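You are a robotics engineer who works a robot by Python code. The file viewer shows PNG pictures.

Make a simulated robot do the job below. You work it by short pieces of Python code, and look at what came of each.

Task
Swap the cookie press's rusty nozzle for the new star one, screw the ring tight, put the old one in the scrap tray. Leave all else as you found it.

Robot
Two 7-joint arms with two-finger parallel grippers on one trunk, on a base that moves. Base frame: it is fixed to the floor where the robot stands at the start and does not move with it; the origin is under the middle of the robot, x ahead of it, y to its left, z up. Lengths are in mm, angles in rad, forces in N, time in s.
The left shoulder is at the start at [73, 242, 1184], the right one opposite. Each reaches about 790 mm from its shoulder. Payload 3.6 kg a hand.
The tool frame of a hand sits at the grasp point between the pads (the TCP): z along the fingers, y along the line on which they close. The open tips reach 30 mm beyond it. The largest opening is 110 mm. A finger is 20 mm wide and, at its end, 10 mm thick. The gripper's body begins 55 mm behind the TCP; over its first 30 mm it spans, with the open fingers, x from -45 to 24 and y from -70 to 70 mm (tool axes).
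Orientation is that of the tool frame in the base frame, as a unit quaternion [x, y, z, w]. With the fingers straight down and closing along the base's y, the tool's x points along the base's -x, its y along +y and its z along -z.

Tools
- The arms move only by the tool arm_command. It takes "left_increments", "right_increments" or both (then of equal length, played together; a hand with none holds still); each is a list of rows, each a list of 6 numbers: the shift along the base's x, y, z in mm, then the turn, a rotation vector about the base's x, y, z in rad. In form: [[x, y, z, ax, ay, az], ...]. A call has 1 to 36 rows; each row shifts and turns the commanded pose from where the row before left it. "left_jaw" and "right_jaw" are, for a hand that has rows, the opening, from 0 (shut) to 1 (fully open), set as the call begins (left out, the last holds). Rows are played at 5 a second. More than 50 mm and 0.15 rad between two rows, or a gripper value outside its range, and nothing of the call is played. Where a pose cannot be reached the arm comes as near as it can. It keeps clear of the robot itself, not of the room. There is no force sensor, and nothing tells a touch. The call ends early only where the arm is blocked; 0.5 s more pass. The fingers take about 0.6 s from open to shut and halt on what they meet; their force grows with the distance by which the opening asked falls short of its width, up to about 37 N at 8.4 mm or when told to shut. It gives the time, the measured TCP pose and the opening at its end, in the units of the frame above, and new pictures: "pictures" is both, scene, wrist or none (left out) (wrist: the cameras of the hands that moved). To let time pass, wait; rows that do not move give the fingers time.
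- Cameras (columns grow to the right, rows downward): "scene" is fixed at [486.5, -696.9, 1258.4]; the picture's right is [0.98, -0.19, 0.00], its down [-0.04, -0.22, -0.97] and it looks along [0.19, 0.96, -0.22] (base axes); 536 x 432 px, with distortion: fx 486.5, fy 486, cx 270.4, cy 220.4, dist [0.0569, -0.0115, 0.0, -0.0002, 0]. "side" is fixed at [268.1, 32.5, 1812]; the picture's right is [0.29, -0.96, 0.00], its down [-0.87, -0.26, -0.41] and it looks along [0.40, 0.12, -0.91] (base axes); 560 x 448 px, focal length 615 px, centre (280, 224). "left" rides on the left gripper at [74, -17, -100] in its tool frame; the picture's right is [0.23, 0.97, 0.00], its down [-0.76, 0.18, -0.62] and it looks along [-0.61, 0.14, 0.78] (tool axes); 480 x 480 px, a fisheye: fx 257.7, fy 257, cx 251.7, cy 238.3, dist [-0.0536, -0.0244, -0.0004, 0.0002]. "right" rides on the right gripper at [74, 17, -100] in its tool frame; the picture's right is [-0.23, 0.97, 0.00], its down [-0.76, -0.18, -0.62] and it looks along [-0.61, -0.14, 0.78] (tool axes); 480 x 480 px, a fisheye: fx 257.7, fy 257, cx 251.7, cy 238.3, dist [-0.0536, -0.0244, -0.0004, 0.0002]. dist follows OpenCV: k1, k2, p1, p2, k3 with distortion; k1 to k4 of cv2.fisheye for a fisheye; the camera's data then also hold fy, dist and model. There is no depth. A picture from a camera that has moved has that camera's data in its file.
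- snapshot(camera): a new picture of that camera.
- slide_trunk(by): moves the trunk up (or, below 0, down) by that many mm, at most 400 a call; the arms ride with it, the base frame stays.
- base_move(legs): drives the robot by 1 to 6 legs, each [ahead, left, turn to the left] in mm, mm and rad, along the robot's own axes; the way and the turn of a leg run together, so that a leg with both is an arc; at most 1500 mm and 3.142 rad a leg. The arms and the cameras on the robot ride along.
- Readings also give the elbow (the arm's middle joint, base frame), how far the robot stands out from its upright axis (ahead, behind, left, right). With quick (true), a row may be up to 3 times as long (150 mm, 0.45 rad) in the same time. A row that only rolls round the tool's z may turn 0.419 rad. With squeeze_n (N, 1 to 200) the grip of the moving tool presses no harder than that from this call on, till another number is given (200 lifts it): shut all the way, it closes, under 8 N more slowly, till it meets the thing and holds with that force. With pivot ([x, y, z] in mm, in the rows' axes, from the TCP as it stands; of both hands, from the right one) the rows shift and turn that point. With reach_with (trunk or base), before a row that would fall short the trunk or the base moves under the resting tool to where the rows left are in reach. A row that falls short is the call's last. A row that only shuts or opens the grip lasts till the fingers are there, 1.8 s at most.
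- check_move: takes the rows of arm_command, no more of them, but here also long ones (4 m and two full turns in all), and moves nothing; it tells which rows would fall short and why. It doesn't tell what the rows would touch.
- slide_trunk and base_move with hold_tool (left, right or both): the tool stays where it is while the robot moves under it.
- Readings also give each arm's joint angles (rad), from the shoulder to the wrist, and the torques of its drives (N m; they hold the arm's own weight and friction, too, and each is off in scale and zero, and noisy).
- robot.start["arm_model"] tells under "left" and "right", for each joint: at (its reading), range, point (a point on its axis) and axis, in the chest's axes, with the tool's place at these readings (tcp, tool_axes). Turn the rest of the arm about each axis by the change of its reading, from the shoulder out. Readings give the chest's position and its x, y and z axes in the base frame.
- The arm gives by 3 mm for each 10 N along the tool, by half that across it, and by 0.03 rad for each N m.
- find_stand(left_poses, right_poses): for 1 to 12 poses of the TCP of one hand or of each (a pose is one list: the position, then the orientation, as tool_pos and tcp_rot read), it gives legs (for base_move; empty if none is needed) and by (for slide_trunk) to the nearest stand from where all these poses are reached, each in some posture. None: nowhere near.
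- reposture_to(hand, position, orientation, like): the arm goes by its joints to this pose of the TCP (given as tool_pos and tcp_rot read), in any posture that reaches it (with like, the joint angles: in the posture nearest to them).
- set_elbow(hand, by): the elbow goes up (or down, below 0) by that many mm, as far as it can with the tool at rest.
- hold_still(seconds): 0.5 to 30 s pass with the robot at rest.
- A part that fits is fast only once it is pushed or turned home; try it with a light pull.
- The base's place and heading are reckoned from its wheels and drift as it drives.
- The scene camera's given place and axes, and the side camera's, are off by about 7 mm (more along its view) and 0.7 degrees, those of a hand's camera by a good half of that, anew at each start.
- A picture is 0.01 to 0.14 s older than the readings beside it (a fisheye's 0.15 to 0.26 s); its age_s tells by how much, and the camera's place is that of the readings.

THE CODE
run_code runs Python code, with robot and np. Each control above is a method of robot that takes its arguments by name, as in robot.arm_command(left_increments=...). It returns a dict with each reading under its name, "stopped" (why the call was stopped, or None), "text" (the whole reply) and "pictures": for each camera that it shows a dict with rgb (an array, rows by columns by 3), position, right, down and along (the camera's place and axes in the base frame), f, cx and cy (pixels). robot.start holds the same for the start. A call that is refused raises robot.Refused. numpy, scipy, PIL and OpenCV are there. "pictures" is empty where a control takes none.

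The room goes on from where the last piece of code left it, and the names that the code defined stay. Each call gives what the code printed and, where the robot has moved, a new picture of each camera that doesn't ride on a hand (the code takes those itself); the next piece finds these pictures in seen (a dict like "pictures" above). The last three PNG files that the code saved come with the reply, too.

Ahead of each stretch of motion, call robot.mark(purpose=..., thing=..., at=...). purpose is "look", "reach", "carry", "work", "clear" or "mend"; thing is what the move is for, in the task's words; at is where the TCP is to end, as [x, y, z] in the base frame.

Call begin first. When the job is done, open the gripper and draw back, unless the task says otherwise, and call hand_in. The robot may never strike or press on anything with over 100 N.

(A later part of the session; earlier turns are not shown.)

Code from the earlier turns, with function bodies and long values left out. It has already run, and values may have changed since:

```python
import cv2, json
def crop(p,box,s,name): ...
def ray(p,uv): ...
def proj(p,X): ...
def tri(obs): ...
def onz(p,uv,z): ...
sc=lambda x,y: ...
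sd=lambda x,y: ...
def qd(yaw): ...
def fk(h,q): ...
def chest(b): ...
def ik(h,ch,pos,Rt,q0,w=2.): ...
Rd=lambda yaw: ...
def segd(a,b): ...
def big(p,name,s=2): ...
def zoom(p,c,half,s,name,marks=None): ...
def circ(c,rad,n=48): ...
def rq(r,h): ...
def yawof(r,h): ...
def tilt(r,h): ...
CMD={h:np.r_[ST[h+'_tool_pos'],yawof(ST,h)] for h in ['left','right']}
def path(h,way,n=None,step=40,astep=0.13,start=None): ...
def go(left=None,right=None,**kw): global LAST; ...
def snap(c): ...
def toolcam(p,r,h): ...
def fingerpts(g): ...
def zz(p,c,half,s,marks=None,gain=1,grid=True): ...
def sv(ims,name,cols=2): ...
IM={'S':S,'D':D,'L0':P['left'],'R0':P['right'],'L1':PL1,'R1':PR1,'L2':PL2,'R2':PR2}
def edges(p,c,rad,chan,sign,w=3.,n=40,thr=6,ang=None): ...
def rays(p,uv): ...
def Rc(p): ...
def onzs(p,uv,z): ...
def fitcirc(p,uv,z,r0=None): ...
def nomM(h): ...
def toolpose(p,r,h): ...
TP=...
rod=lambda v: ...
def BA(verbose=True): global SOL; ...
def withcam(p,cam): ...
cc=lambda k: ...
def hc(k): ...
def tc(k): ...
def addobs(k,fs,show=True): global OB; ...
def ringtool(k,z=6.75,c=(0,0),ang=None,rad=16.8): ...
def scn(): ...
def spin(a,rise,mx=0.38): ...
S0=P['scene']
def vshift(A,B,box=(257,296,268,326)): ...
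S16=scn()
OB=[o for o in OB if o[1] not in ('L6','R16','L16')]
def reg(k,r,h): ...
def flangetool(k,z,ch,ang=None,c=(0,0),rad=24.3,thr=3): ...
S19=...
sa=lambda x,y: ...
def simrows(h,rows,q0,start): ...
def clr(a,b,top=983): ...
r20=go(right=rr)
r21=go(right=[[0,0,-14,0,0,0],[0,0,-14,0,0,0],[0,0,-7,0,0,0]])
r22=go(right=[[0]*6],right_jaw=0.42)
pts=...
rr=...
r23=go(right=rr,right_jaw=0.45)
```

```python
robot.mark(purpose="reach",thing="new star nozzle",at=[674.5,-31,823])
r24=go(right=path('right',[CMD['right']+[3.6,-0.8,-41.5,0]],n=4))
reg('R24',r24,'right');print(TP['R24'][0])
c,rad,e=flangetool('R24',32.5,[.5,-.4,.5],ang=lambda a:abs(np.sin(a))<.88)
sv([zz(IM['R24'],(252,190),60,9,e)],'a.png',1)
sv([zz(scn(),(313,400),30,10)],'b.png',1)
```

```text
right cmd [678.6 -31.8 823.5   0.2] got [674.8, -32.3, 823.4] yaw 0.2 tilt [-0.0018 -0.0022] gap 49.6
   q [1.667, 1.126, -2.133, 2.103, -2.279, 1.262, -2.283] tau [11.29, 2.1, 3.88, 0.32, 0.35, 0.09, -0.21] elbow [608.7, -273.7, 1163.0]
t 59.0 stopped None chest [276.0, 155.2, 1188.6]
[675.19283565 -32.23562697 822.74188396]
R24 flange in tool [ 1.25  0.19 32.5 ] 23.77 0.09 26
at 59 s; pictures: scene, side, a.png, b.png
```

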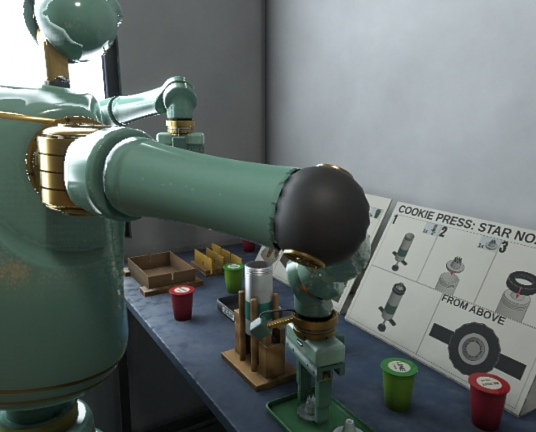

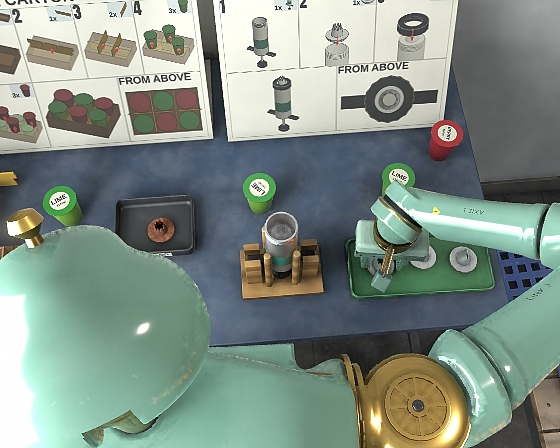

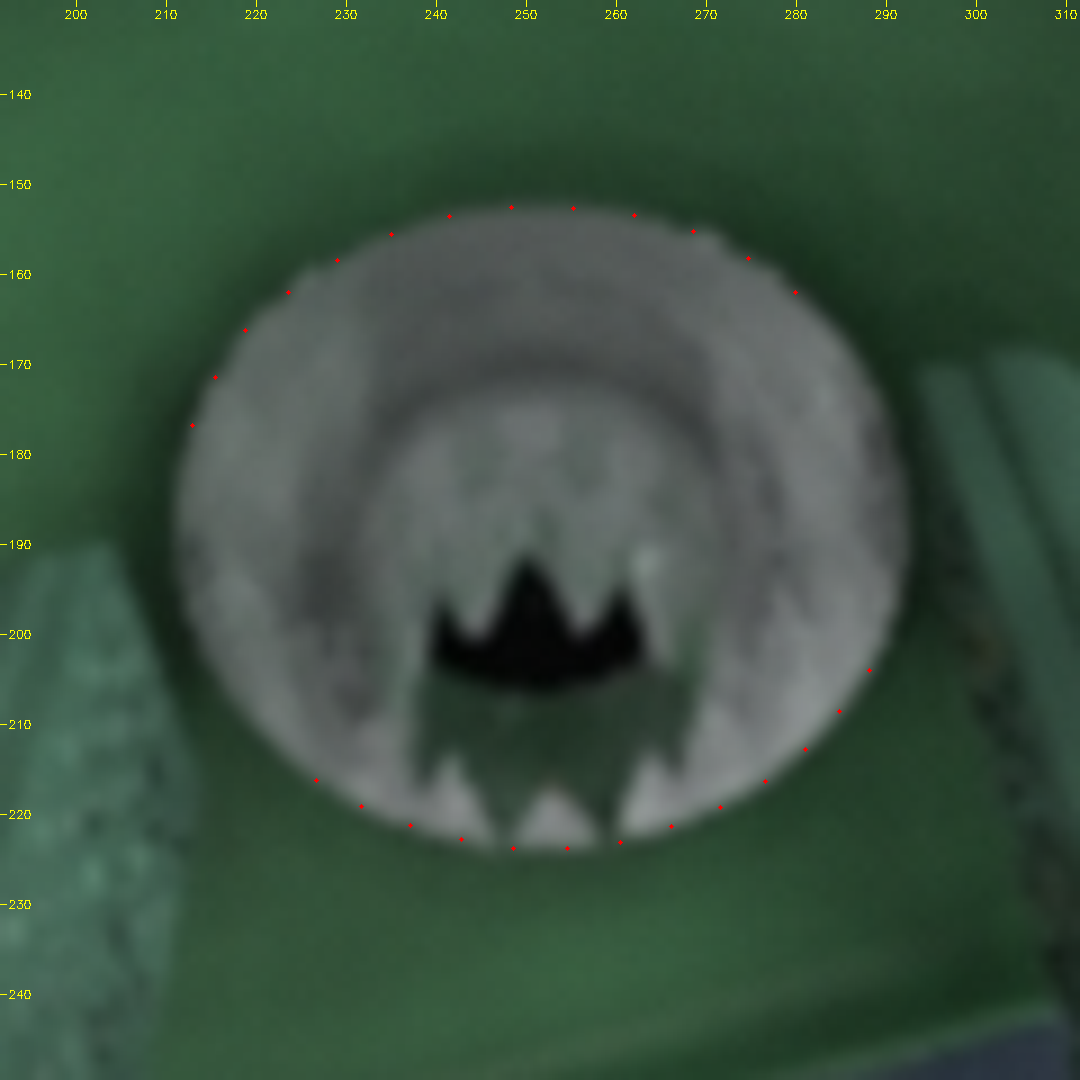

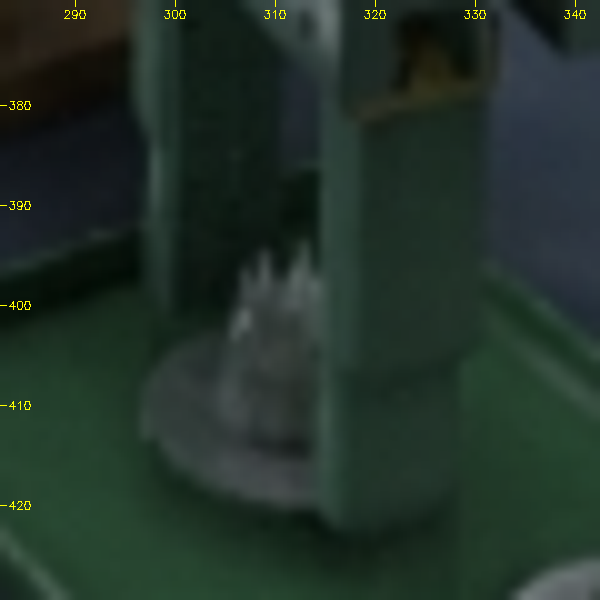

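```python
robot.mark(purpose="reach",thing="new star nozzle",at=[674.8,-31.8,822])
r25=go(right=[[0,0,-1.3,0,0,0]]+[[0]*6]*4,right_jaw=0,squeeze_n=20)
reg('R25',r25,'right');c,rad,e=flangetool('R25',32.5,[.5,-.4,.5],ang=lambda a:abs(np.sin(a))<.5)
if 18<r25['right_finger_gap']<27:
    robot.mark(purpose="carry",thing="new star nozzle",at=[616.5,133,1017])
    x=CMD['right'].copy()
    rr=path('right',[x+[0,0,45,0],[670,-10,970,0.2],[650,45,1045,0.2],[626,110,1052,0.2],[617.5,132.8,1042,0.2],[617.2,133,1032,0.2]],step=36)
    print(np.round(x[:3]+np.cumsum(np.array(rr)[:,:3],0)))
    r26=go(right=rr)
    reg('R26',r26,'right');print(TP['R26'][0]);S26=scn();D26=snap('side')
    c,rad,e=flangetool('R26',32.5,[1,1,1],ang=lambda a:abs(np.sin(a))<.5)
    sv([zz(IM['R25'],(252,185),60,5),zz(IM['R26'],(252,185),60,5),zz(IM['R18'],(252,185),60,5),zz(IM['R19'],(252,185),60,5)],'a.png')
    sv([zz(S19,(260,260),30,10),zz(S26,(260,260),30,10)],'b.png')
```

```text
right cmd [678.6 -31.8 822.2   0.2] got [676.9, -32.3, 822.7] yaw 0.2 tilt [-0.0016 -0.0042] gap 22.1
   q [1.663, 1.122, -2.131, 2.096, -2.278, 1.26, -2.285] tau [11.68, 2.41, 3.06, 0.29, 0.33, 0.33, -0.12] elbow [611.2, -267.3, 1162.7]
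t 60.4 stopped None chest [275.9, 155.2, 1188.6]
R25 flange in tool [ 0.36 -0.37 32.5 ] 24.26 0.08 13
[[ 679.  -32.  842.]
 [ 679.  -32.  875.]
 [ 677.  -27.  912.]
 [ 673.  -17.  947.]
 [ 668.   -6.  981.]
 [ 662.   13. 1016.]
 [ 653.   37. 1042.]
 [ 642.   67. 1049.]
 [ 629.  103. 1052.]
 [ 618.  131. 1045.]
 [ 617.  133. 1032.]]
right cmd [ 617.2  133.  1032.     0.2] got [616.3, 131.0, 1033.0] yaw 0.2 tilt [-0.0038 -0.0024] gap 22.0
   q [2.068, 0.684, -1.799, 2.236, -1.868, 1.686, -2.018] tau [13.82, -0.3, 4.98, -1.83, 0.11, 0.07, -0.07] elbow [666.2, -154.1, 1266.3]
t 63.1 stopped None chest [277.5, 155.0, 1185.2]
[ 616.31831567  131.10870719 1032.39780942]
R26 flange in tool [ 0.36 -0.26 32.5 ] 24.45 0.25 12
at 63 s; pictures: scene, side, a.png, b.png
```

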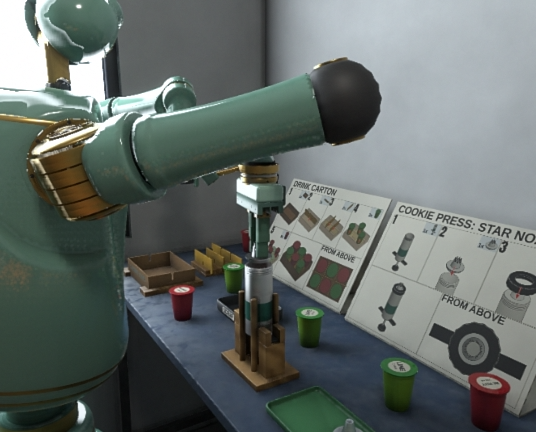

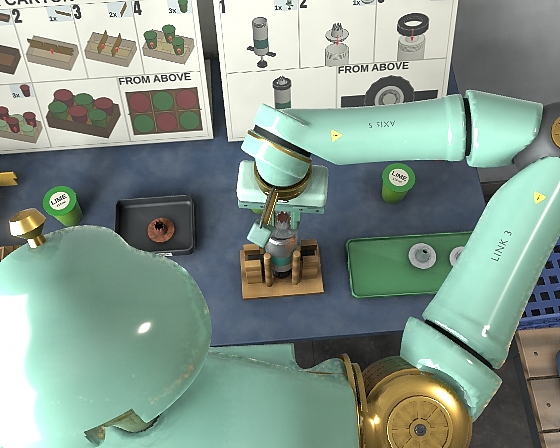

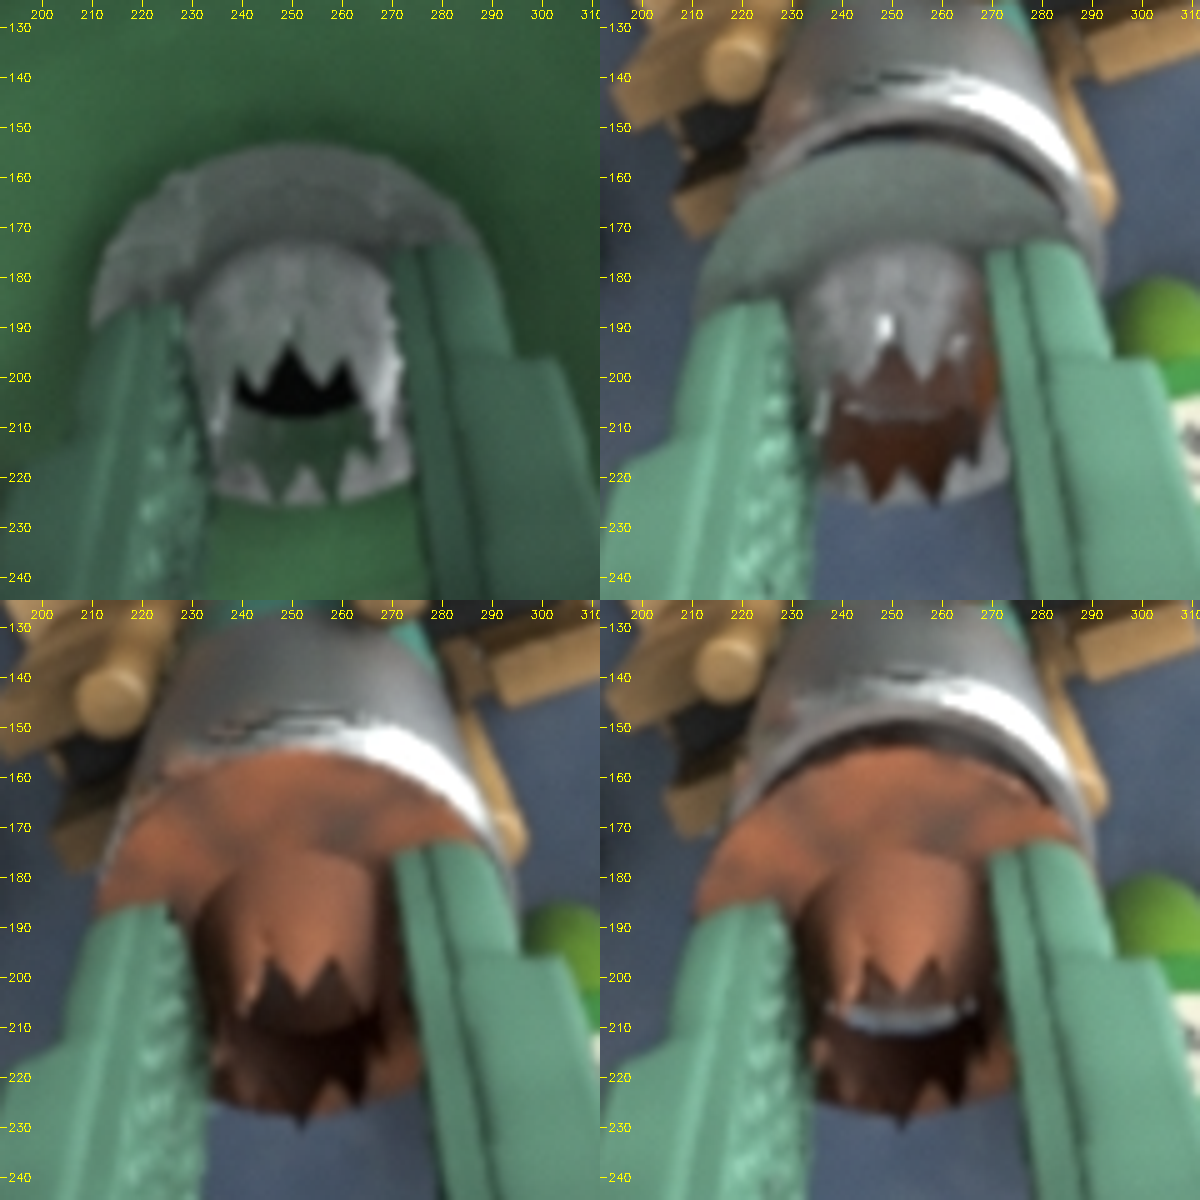

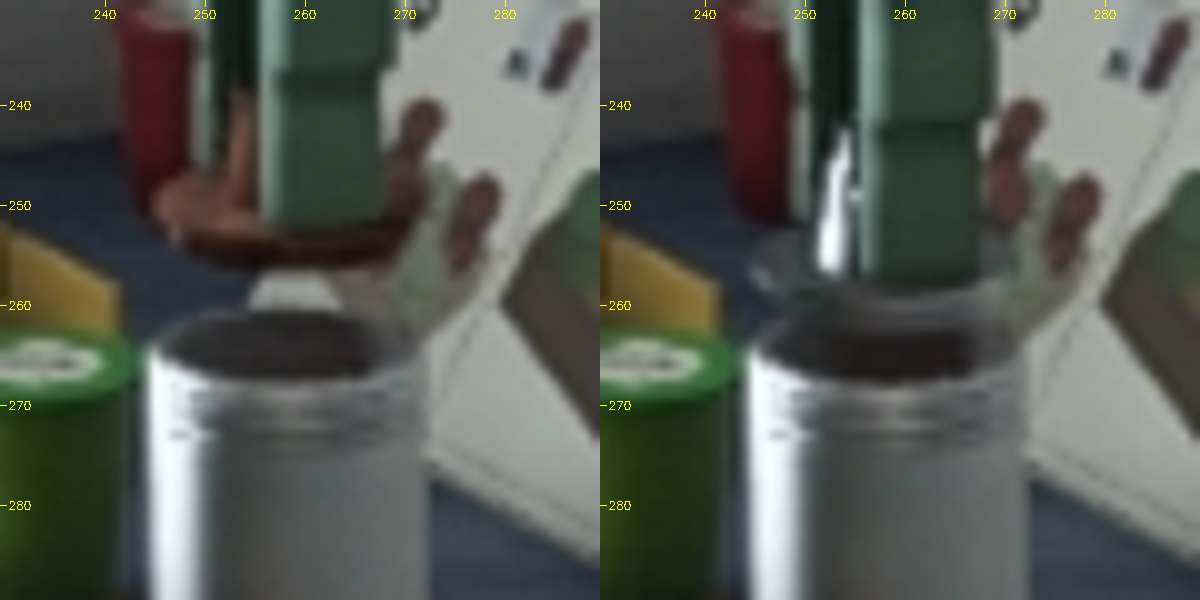

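```python
ims=[]
for k in ('R19','R26'):
    z=TP[k][0][2]-982.8;p=tc(k);c=np.array([0,0,z]);rad=22.5
    e=edges(p,c,rad,[1,1,1],-1,w=4,n=90,thr=10,ang=lambda a:np.cos(a)>0.62)
    cf,rf,er=fitcirc(p,e,z);c2=fitcirc(p,e,z,22.5)
    print(k,round(z,1),cf.round(2),round(rf,2),round(er,2),len(e),'fixed r',c2[0].round(2),'world',(TP[k][0]+TP[k][1]@c2[0]).round(1))
    ims.append(zz(IM[k],(252,175),45,7,e))
sv(ims,'a.png')
# posts and barrel outline
for k in ('R17','R18','R19','R26'): print(k,TP[k][0].round(1))
```

```text
R19 58.8 [ 2.24  0.8  58.8 ] 19.32 0.82 11 fixed r [-1.54  0.65 58.8 ] world [618.2 133.  982.8]
R26 49.6 [-11.94   2.82  49.6 ] 33.12 0.39 21 fixed r [-0.57  3.4  49.6 ] world [616.  134.5 982.8]
R17 [ 616.3  133.5 1015.6]
R18 [ 616.4  133.6 1015. ]
R19 [ 617.2  132.  1041.6]
R26 [ 616.3  131.1 1032.4]
at 63 s; pictures: a.png
```

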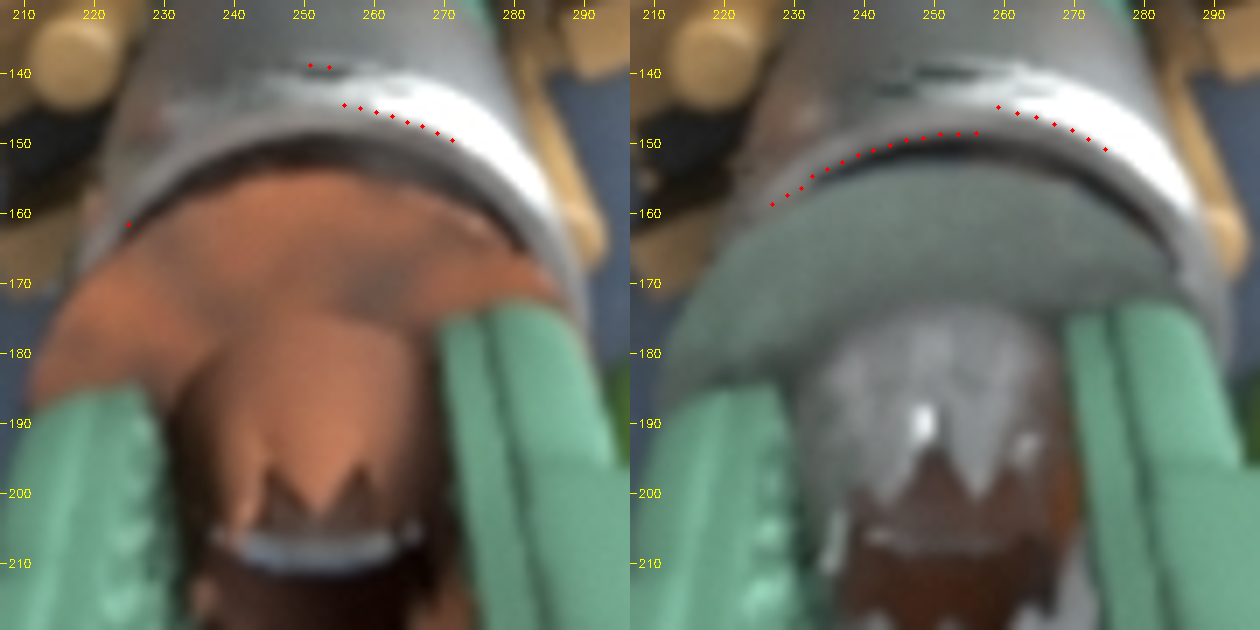

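```python
ims=[]
for k in ('R19','R26'):
    z=TP[k][0][2]-982.8;p=tc(k);c=np.array([-1,1,z]);rad=20.5
    for it in range(2):
        e=edges(p,c,rad,[1,1,1],-1,w=2.5 if it==0 else 1.3,n=90,thr=10,ang=lambda a:np.cos(a)>(0.6 if k=='R19' else .7))
        c,rad,er=fitcirc(p,e,z)
    print(k,round(z,1),c.round(2),round(rad,2),round(er,2),len(e))
    for r0 in (20.5,21,21.5):
        c2=fitcirc(p,e,z,r0);print('   fixed r',r0,c2[0].round(2),'world',(TP[k][0]+TP[k][1]@c2[0]).round(1))
    ims.append(zz(IM[k],(252,175),45,7,e))
sv(ims,'a.png')
```

```text
R19 58.8 [-10.49   1.29  58.8 ] 28.99 0.24 19
   fixed r 20.5 [-1.56 -0.02 58.8 ] world [618.4 132.3 982.8]
   fixed r 21 [-2.07  0.08 58.8 ] world [618.9 132.5 982.8]
   fixed r 21.5 [-2.58  0.2  58.8 ] world [619.4 132.7 982.8]
R26 49.6 [-7.67  1.28 49.6 ] 28.64 0.15 15
   fixed r 20.5 [ 0.87  2.23 49.6 ] world [614.8 133.  982.8]
   fixed r 21 [ 0.36  2.25 49.6 ] world [615.3 133.1 982.8]
   fixed r 21.5 [-0.16  2.27 49.6 ] world [615.8 133.3 982.8]
at 63 s; pictures: a.png
```

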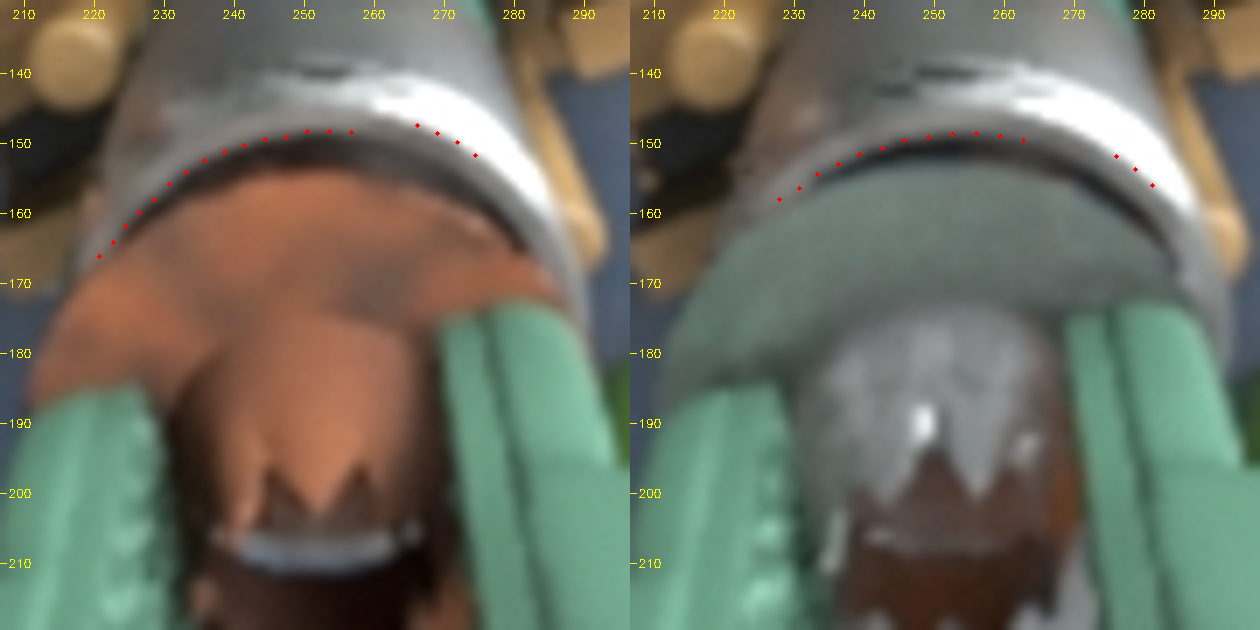

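```python
sn=robot.snapshot(camera='right');print(sn['text'],sn['taken'],sn['pictures']['right']['age_s'],IM['R26']['age_s'],IM['R19']['age_s'])
pn=sn['pictures']['right']
print(np.abs(pn['rgb'].astype(float)-IM['R26']['rgb']).mean(),pn['position'],IM['R26']['position'])
sv([zz(IM['R26'],(252,175),45,7),zz(pn,(252,175),45,7)],'a.png')
def flow(A,B,box):
    x0,y0,x1,y1=box;g=lambda p:cv2.cvtColor(p['rgb'],cv2.COLOR_RGB2GRAY).astype(np.float32)[y0:y1,x0:x1]
    w=np.eye(2,3,dtype=np.float32);cv2.findTransformECC(g(A),g(B),w,cv2.MOTION_TRANSLATION,(3,100,1e-6),None,1);return w[:,2].round(2)
print(flow(IM['R26'],pn,(195,110,235,150)))
# post top in each picture
for k in ('R16','R17','R18','R19','R26'): print(k,proj(hc(k),[[599.5,106,930],[586,146,930]]).round(1).ravel())
sv([zz(IM[k],(240,135),45,4) for k in ('R16','R17','R18','R19','R26')],'b.png',3)
```

```text
taken  0.235 0.235 0.228
10.072857349537037 [ 540.8  133.5 1131.9] [ 540.8  133.5 1131.9]
[-0.02  0.  ]
R16 [220.7 125.9 264.9 110. ]
R17 [213.6 142.2 267.1 122.7]
R18 [213.7 142.3 267.3 122.9]
R19 [219.8 132.7 267.4 115.7]
R26 [220.  136.1 269.6 118.6]
at 63 s; pictures: a.png, b.png
```

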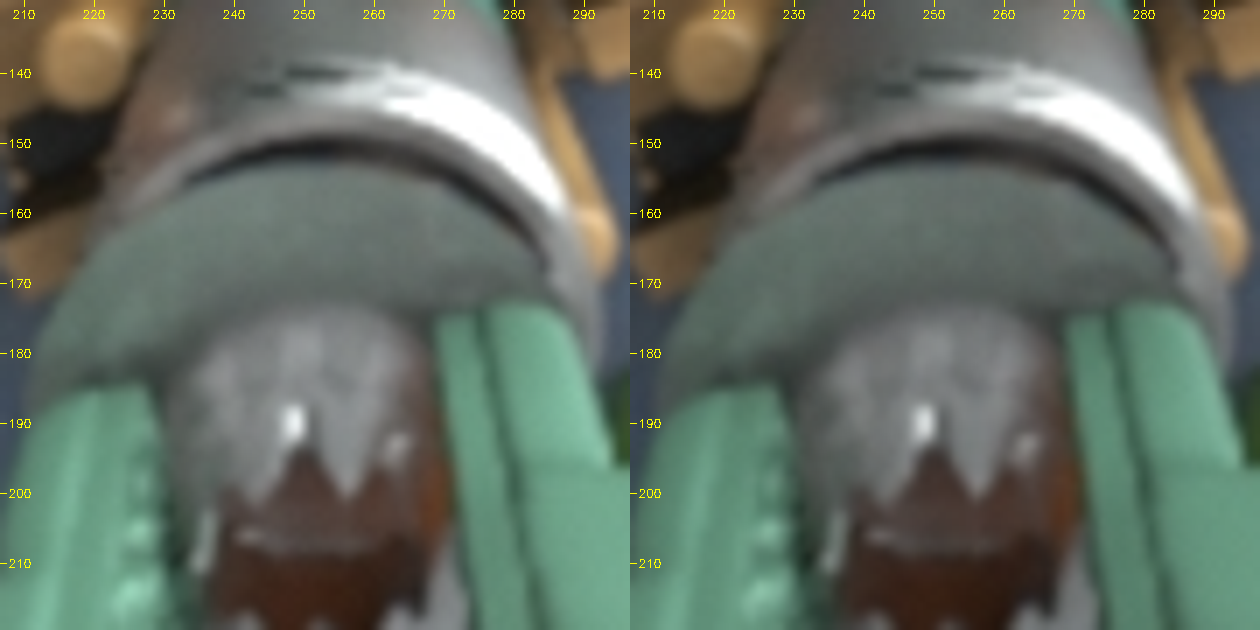

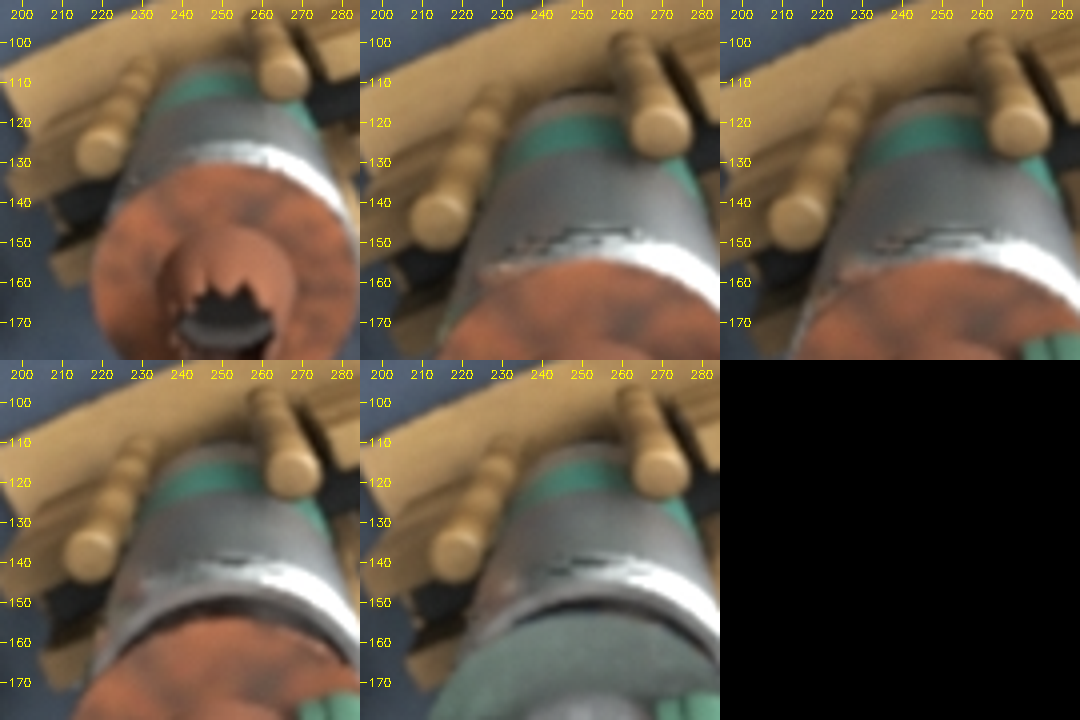

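```python
robot.mark(purpose="carry",thing="new star nozzle",at=[617.3,133.4,1017])
r27=go(right=[[0.7,2.0,-5,0,0,0],[0.1,0.4,-2.5,0,0,0],[0]*6])
reg('R27',r27,'right');print(TP['R27'][0]);S27=scn()
sv([zz(IM['R18'],(252,175),50,6),zz(IM['R27'],(252,175),50,6)],'a.png')
sv([zz(S16,(260,260),30,10),zz(S27,(260,260),30,10)],'b.png')
print(proj(hc('R27'),[[599.5,106,930],[586,146,930]]).round(1).ravel())
```

```text
right cmd [ 618.   135.4 1024.5    0.2] got [617.0, 134.9, 1025.1] yaw 0.2 tilt [-0.0016 -0.0042] gap 22.0
   q [2.051, 0.67, -1.806, 2.229, -1.883, 1.674, -2.004] tau [14.03, 0.39, 4.77, -1.32, 0.17, 0.06, -0.05] elbow [667.4, -145.0, 1260.7]
t 63.8 stopped None chest [277.5, 155.1, 1185.1]
[ 616.7865089   135.00677971 1024.85177005]
[214.2 138.1 265.4 119.7]
at 64 s; pictures: scene, side, a.png, b.png
```

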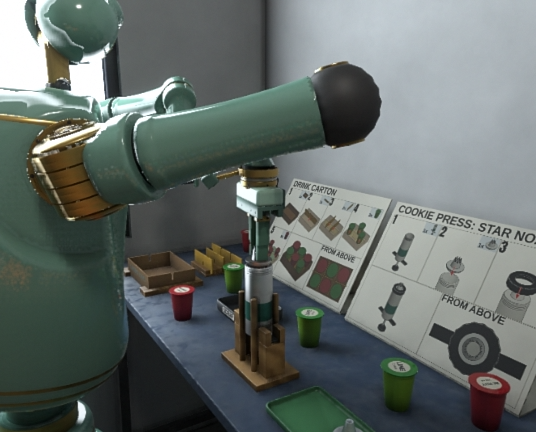

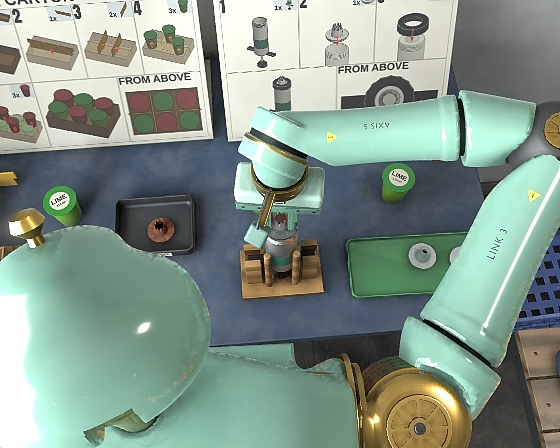

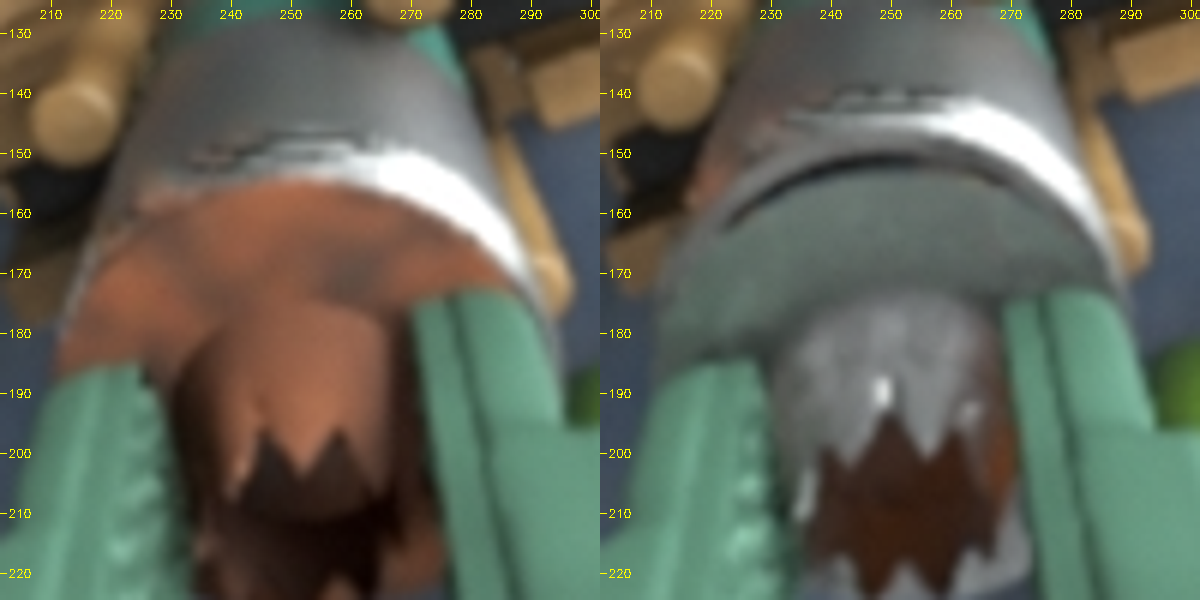

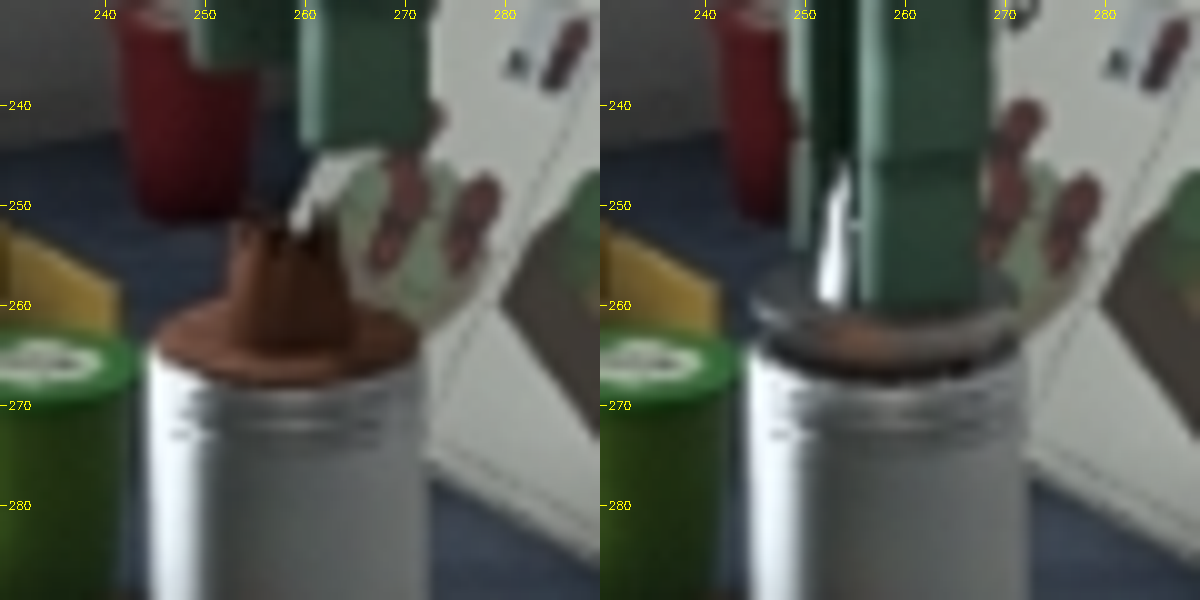

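```python
robot.mark(purpose="work",thing="new star nozzle",at=[617.2,133.5,1016.5])
r28=go(right=[[0.2,-1.1,-1.5,0,0,0],[0,0,-3,0,0,0],[0,0,-3,0,0,0],[0,0,-2,0,0,0],[0]*6])
reg('R28',r28,'right');print(TP['R28'][0]);S28=scn();print('lift',vshift(S0,S28))
sv([zz(IM['R18'],(252,180),55,6),zz(IM['R28'],(252,180),55,6)],'a.png')
sv([zz(S16,(260,260),30,10),zz(S28,(260,260),30,10)],'b.png')
```

```text
right cmd [ 618.2  134.3 1015.     0.2] got [616.7, 135.2, 1018.8] yaw 0.2 tilt [-0.0016 -0.0042] gap 22.0
   q [2.035, 0.668, -1.819, 2.231, -1.901, 1.66, -1.993] tau [14.37, 0.64, 5.07, -1.24, 0.14, -0.1, -0.09] elbow [667.8, -144.2, 1256.0]
t 64.9 stopped None chest [277.4, 155.1, 1185.1]
[ 616.37525236  135.13266725 1018.08047569]
lift -0.0
at 65 s; pictures: scene, side, a.png, b.png
```

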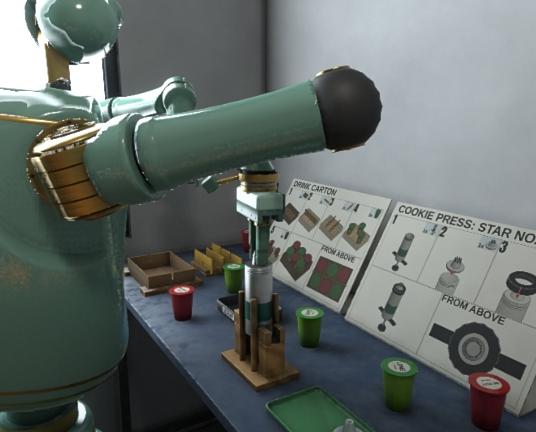

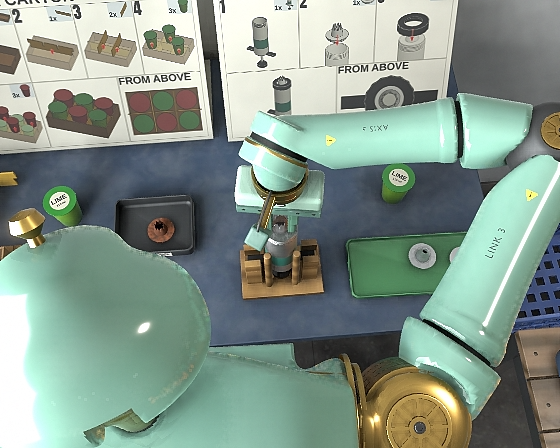

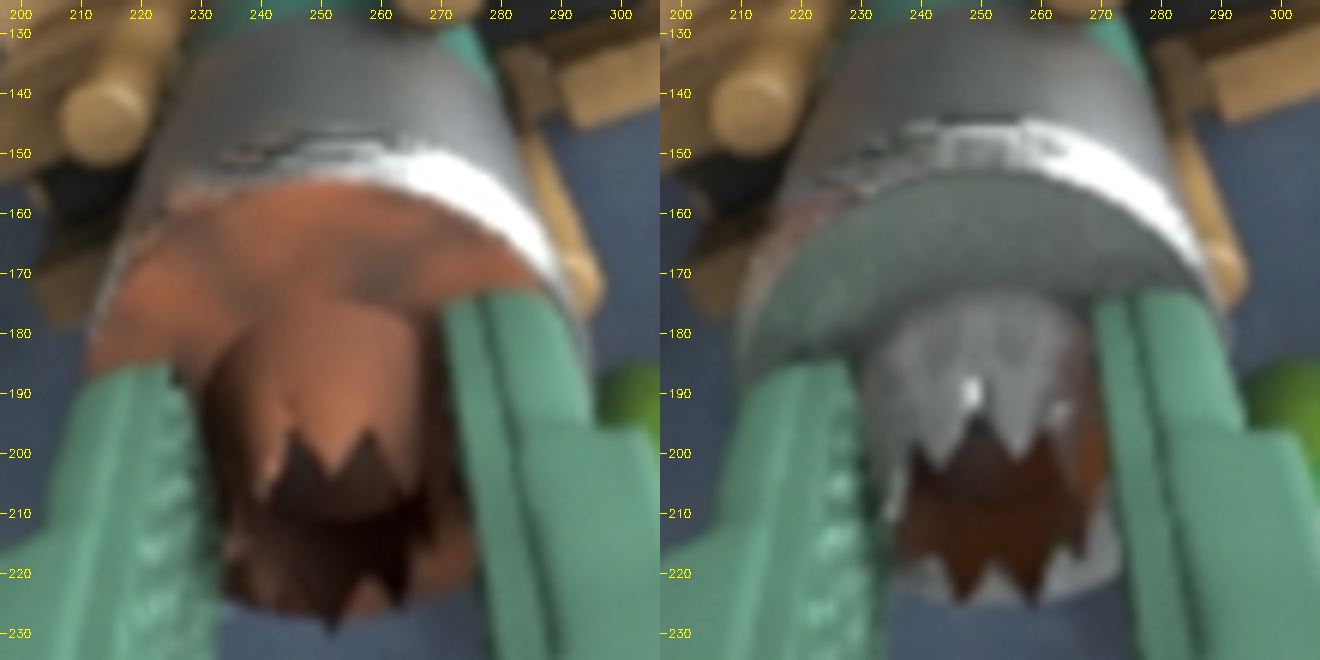

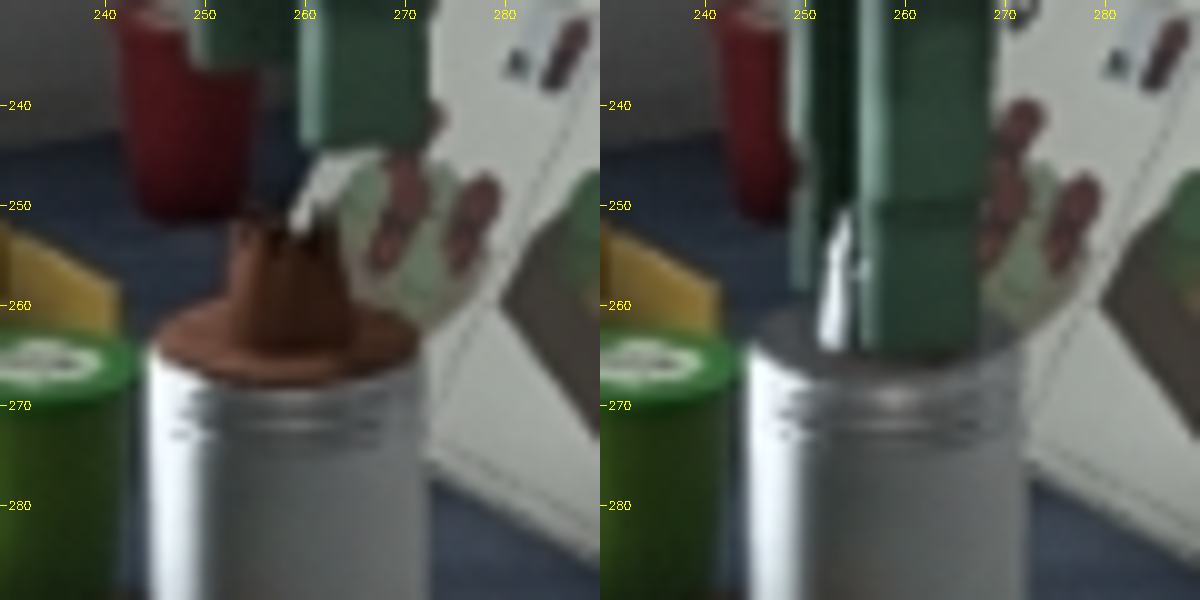

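```python
robot.mark(purpose="clear",thing="new star nozzle",at=[680,-130,1100])
go(right=[[0,0,1.5,0,0,0],[0]*6],right_jaw=0.5)
x=CMD['right'].copy()
rr=path('right',[x+[0,0,40,0],[635,70,1090,0.1],[680,-130,1100,-0.1]],step=38)
lr=path('left',[[555,370,1100,4.8],[606,190,1085,5.02],[619.5,134,1062,5.1],[620,133.5,1045,5.1]],step=38)
lr=[[0]*6]*2+lr
n=max(len(lr),len(rr));rr=rr+[[0]*6]*(n-len(rr)+1);lr=lr+[[0]*6]*(n-len(lr)+1)
Lp=CMD['left'][:3]+np.cumsum(np.array(lr)[:,:3],0);Rp=CMD['right'][:3]+np.cumsum(np.array(rr)[:,:3],0)
print(np.linalg.norm(Lp-Rp,axis=1).round());print(Lp.round());print(Rp[:5].round())
t1=robot.check_move(left_increments=lr+[[0,0,-40,0,0,0]],right_increments=rr+[[0]*6])['text'];print(t1)
if 'short' not in t1 and np.linalg.norm(Lp-Rp,axis=1).min()>240:
    robot.mark(purpose="carry",thing="cookie press ring",at=[617,133.5,1004])
    r29=go(lr,rr,right_jaw=1.0)
    reg('L29',r29,'left');print(TP['L29'][0]);S29=scn()
    sv([zz(IM['L29'],(252,192),90,6,gain=1.2)],'a.png',1)
    sv([zz(S16,(260,260),30,10),zz(S29,(260,260),30,10)],'b.png')
```

```text
right cmd [ 618.2  134.3 1016.5    0.2] got [616.4, 135.0, 1018.8] yaw 0.2 tilt [-0.0016 -0.0042] gap 55.1
   q [2.035, 0.67, -1.819, 2.232, -1.901, 1.66, -1.991] tau [15.15, 1.0, 5.3, -1.48, 0.27, 0.2, -0.11] elbow [667.8, -144.2, 1256.0]
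t 65.7 stopped None chest [277.4, 155.2, 1185.2]
[434. 435. 449. 453. 449. 446. 444. 443. 435. 412. 373. 335. 292. 274. 276. 276.]
[[ 490.  545. 1095.]
 [ 490.  545. 1095.]
 [ 498.  525. 1097.]
 [ 511.  493. 1098.]
 [ 525.  456. 1099.]
 [ 538.  420. 1100.]
 [ 551.  383. 1100.]
 [ 563.  346. 1100.]
 [ 574.  308. 1098.]
 [ 585.  270. 1095.]
 [ 595.  233. 1091.]
 [ 604.  196. 1086.]
 [ 615.  154. 1076.]
 [ 620.  134. 1061.]
 [ 620.  134. 1045.]
 [ 620.  134. 1045.]]
[[ 618.  134. 1040.]
 [ 619.  130. 1065.]
 [ 628.   96. 1084.]
 [ 638.   58. 1091.]
 [ 646.   24. 1094.]]
every row is in reach
left cmd [ 620.   133.5 1045.     5.1] got [616.6, 134.7, 1046.4] yaw -1.187 tilt [-0.0056 -0.0011] gap 56.7
   q [1.766, -0.185, -1.442, 1.499, -2.243, 2.093, 2.599] tau [12.71, 0.9, 8.28, 0.13, -0.05, 0.06, -0.12] elbow [530.3, 407.5, 1200.2]
right cmd [ 680.  -130.  1100.    -0.1] got [678.3, -131.7, 1100.3] yaw -0.1 tilt [ 0.0019 -0.0021] gap 110.1
   q [2.484, 1.536, -1.955, 2.185, -2.217, 2.374, -2.918] tau [7.6, -8.83, 4.95, -1.72, 0.22, 0.19, -0.11] elbow [511.2, -349.1, 1201.7]
t 69.9 stopped None chest [277.5, 154.8, 1185.2]
[ 617.24197386  133.87506598 1045.98894981]
at 70 s; pictures: scene, side, a.png, b.png
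```

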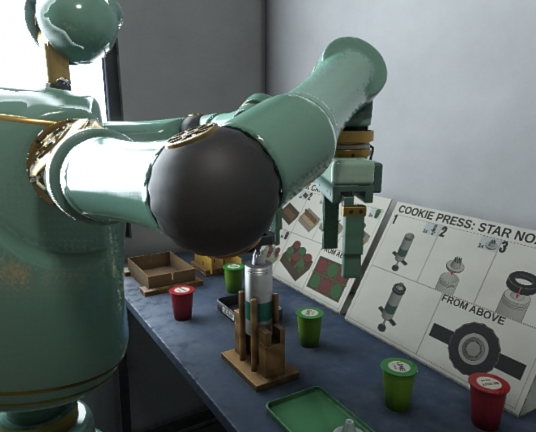

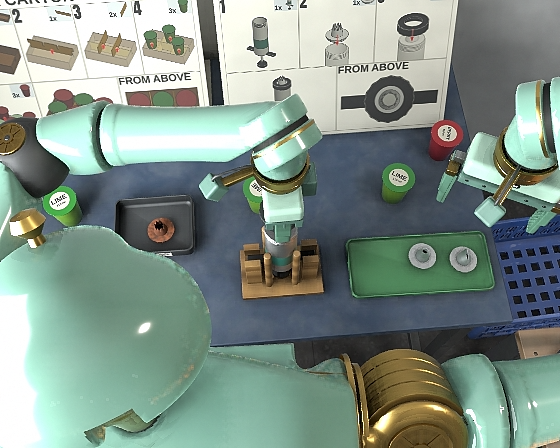

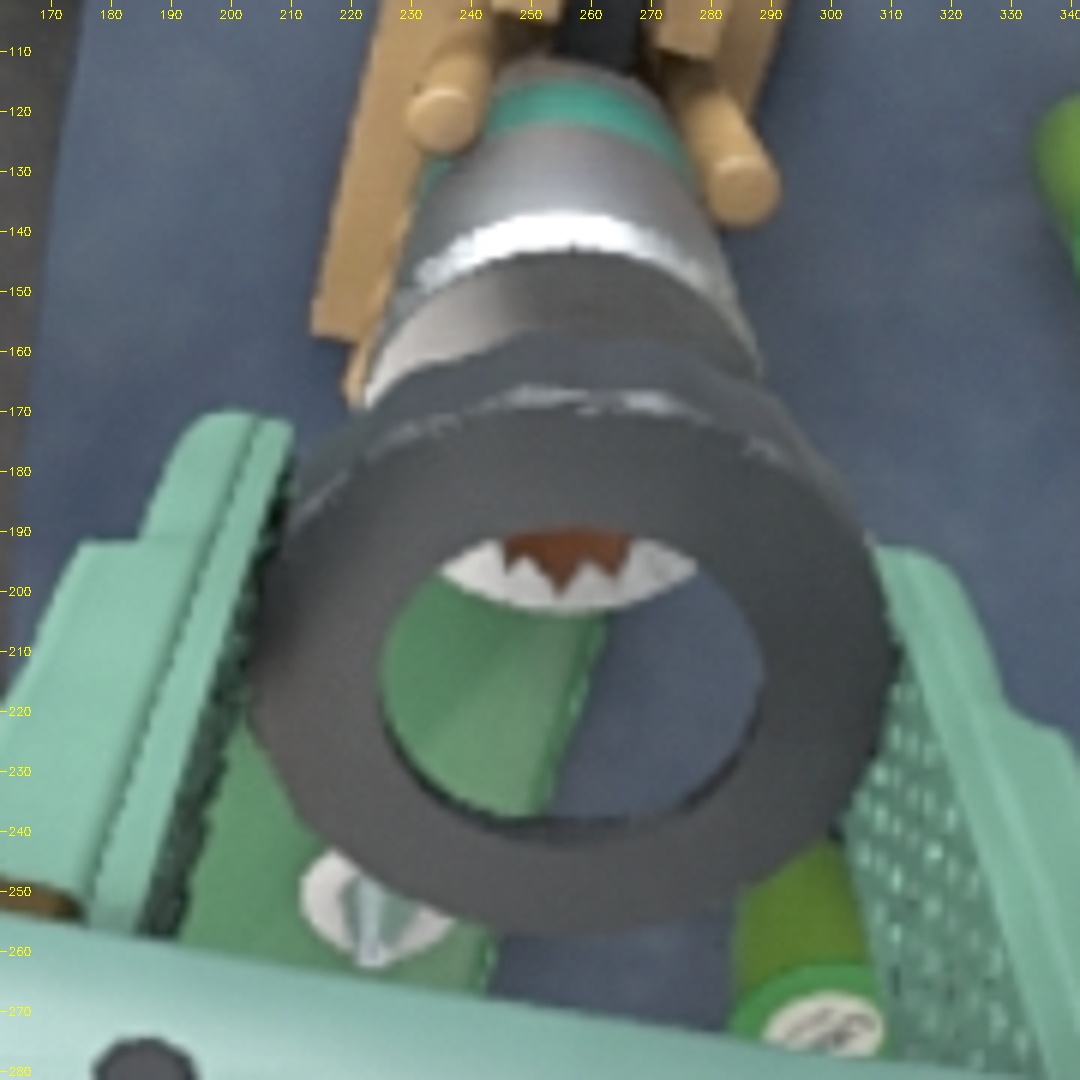

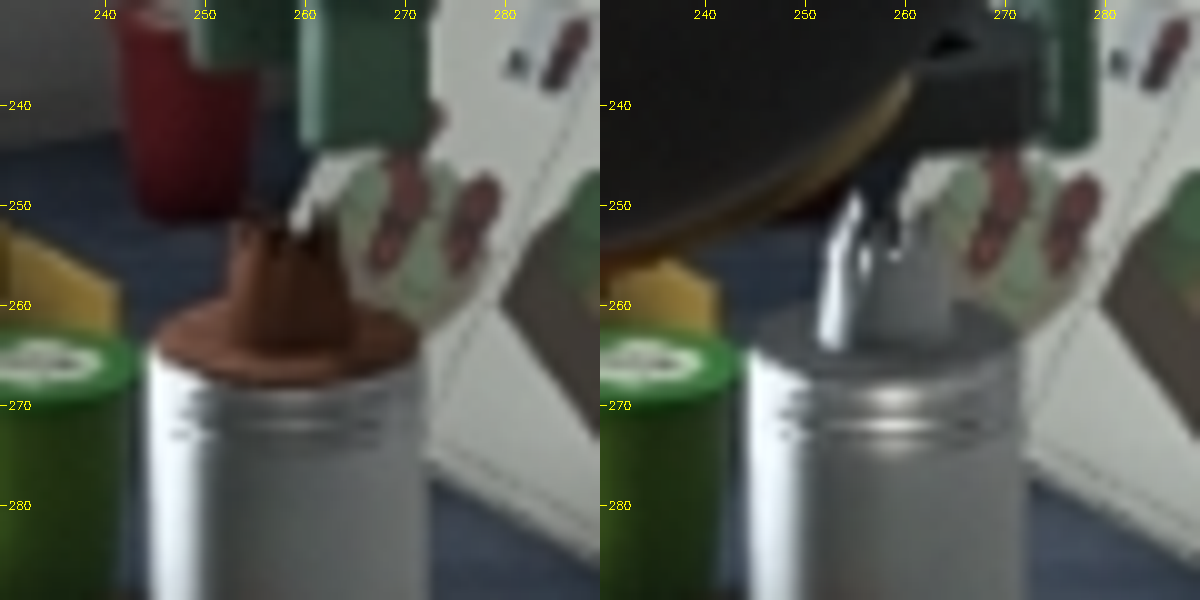

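```python
p=tc('L29');z=TP['L29'][0][2]-984.5
e1=edges(p,[0,0,z],24.2,[1,1,1],0,w=3,n=90,thr=10,ang=lambda a:np.cos(a)>0.5)
e2=edges(p,[0,0,z],24.2,[1,0,0],1,w=3,n=90,thr=10,ang=lambda a:np.cos(a)<-0.85)
e=np.vstack([e1,e2]);print('flange',z,fitcirc(p,e,z))
cF=fitcirc(p,e,z)[0]
e3=edges(p,[-1,0,8],16.8,[1,1,1],1,w=3,n=60,thr=6,ang=lambda a:np.cos(a)>-0.1)
for zr in (6.75,8.2): print('hole',fitcirc(p,e3,zr))
e4=edges(p,[-1,0,8],28.4,[1,1,1],-1,w=3,n=90,thr=6,ang=lambda a:np.cos(a)<-0.4)
print('outer',fitcirc(p,e4,8.2,28.3))
for k in ('L4','L10','L13','L15'):
    ee=edges(tc(k),[-1,0,8],28.4,[1,1,1],0,w=3,n=90,thr=6,ang=lambda a:np.cos(a)<-0.6);print(k,fitcirc(tc(k),ee,8.2,28.3))
print('flange world',TP['L29'][0]+TP['L29'][1]@cF)
sv([zz(IM['L29'],(252,200),70,7,np.vstack([e,e3,e4]),gain=1.2)],'a.png',1)
```

```text
flange 61.4889498127925 (array([ 0.08750152,  0.1351206 , 61.48894981]), np.float64(24.23323429869182), np.float64(0.21930252456141563))
hole (array([-0.1537199 , -0.17058363,  6.75      ]), np.float64(16.83242333852178), np.float64(0.27862734111067544))
hole (array([-1.09461784,  0.07501934,  8.2       ]), np.float64(17.047754728181413), np.float64(0.282025569725311))
outer (array([-2.61253189,  0.15550464,  8.2       ]), 28.3, np.float64(0.2619705933781882))
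L4 (array([-3.08739883,  0.60295654,  8.2       ]), 28.3, np.float64(0.24535514267026406))
L10 (array([-2.51254151,  0.14454174,  8.2       ]), 28.3, np.float64(0.2885541037541311))
L13 (array([-1.30334354,  0.17835466,  8.2       ]), 28.3, np.float64(0.24509245279298633))
L15 (array([-2.76187428,  0.10079812,  8.2       ]), 28.3, np.float64(0.25089914891659687))
flange world [617.04822721 134.02652087 984.50028105]
at 70 s; pictures: a.png
```

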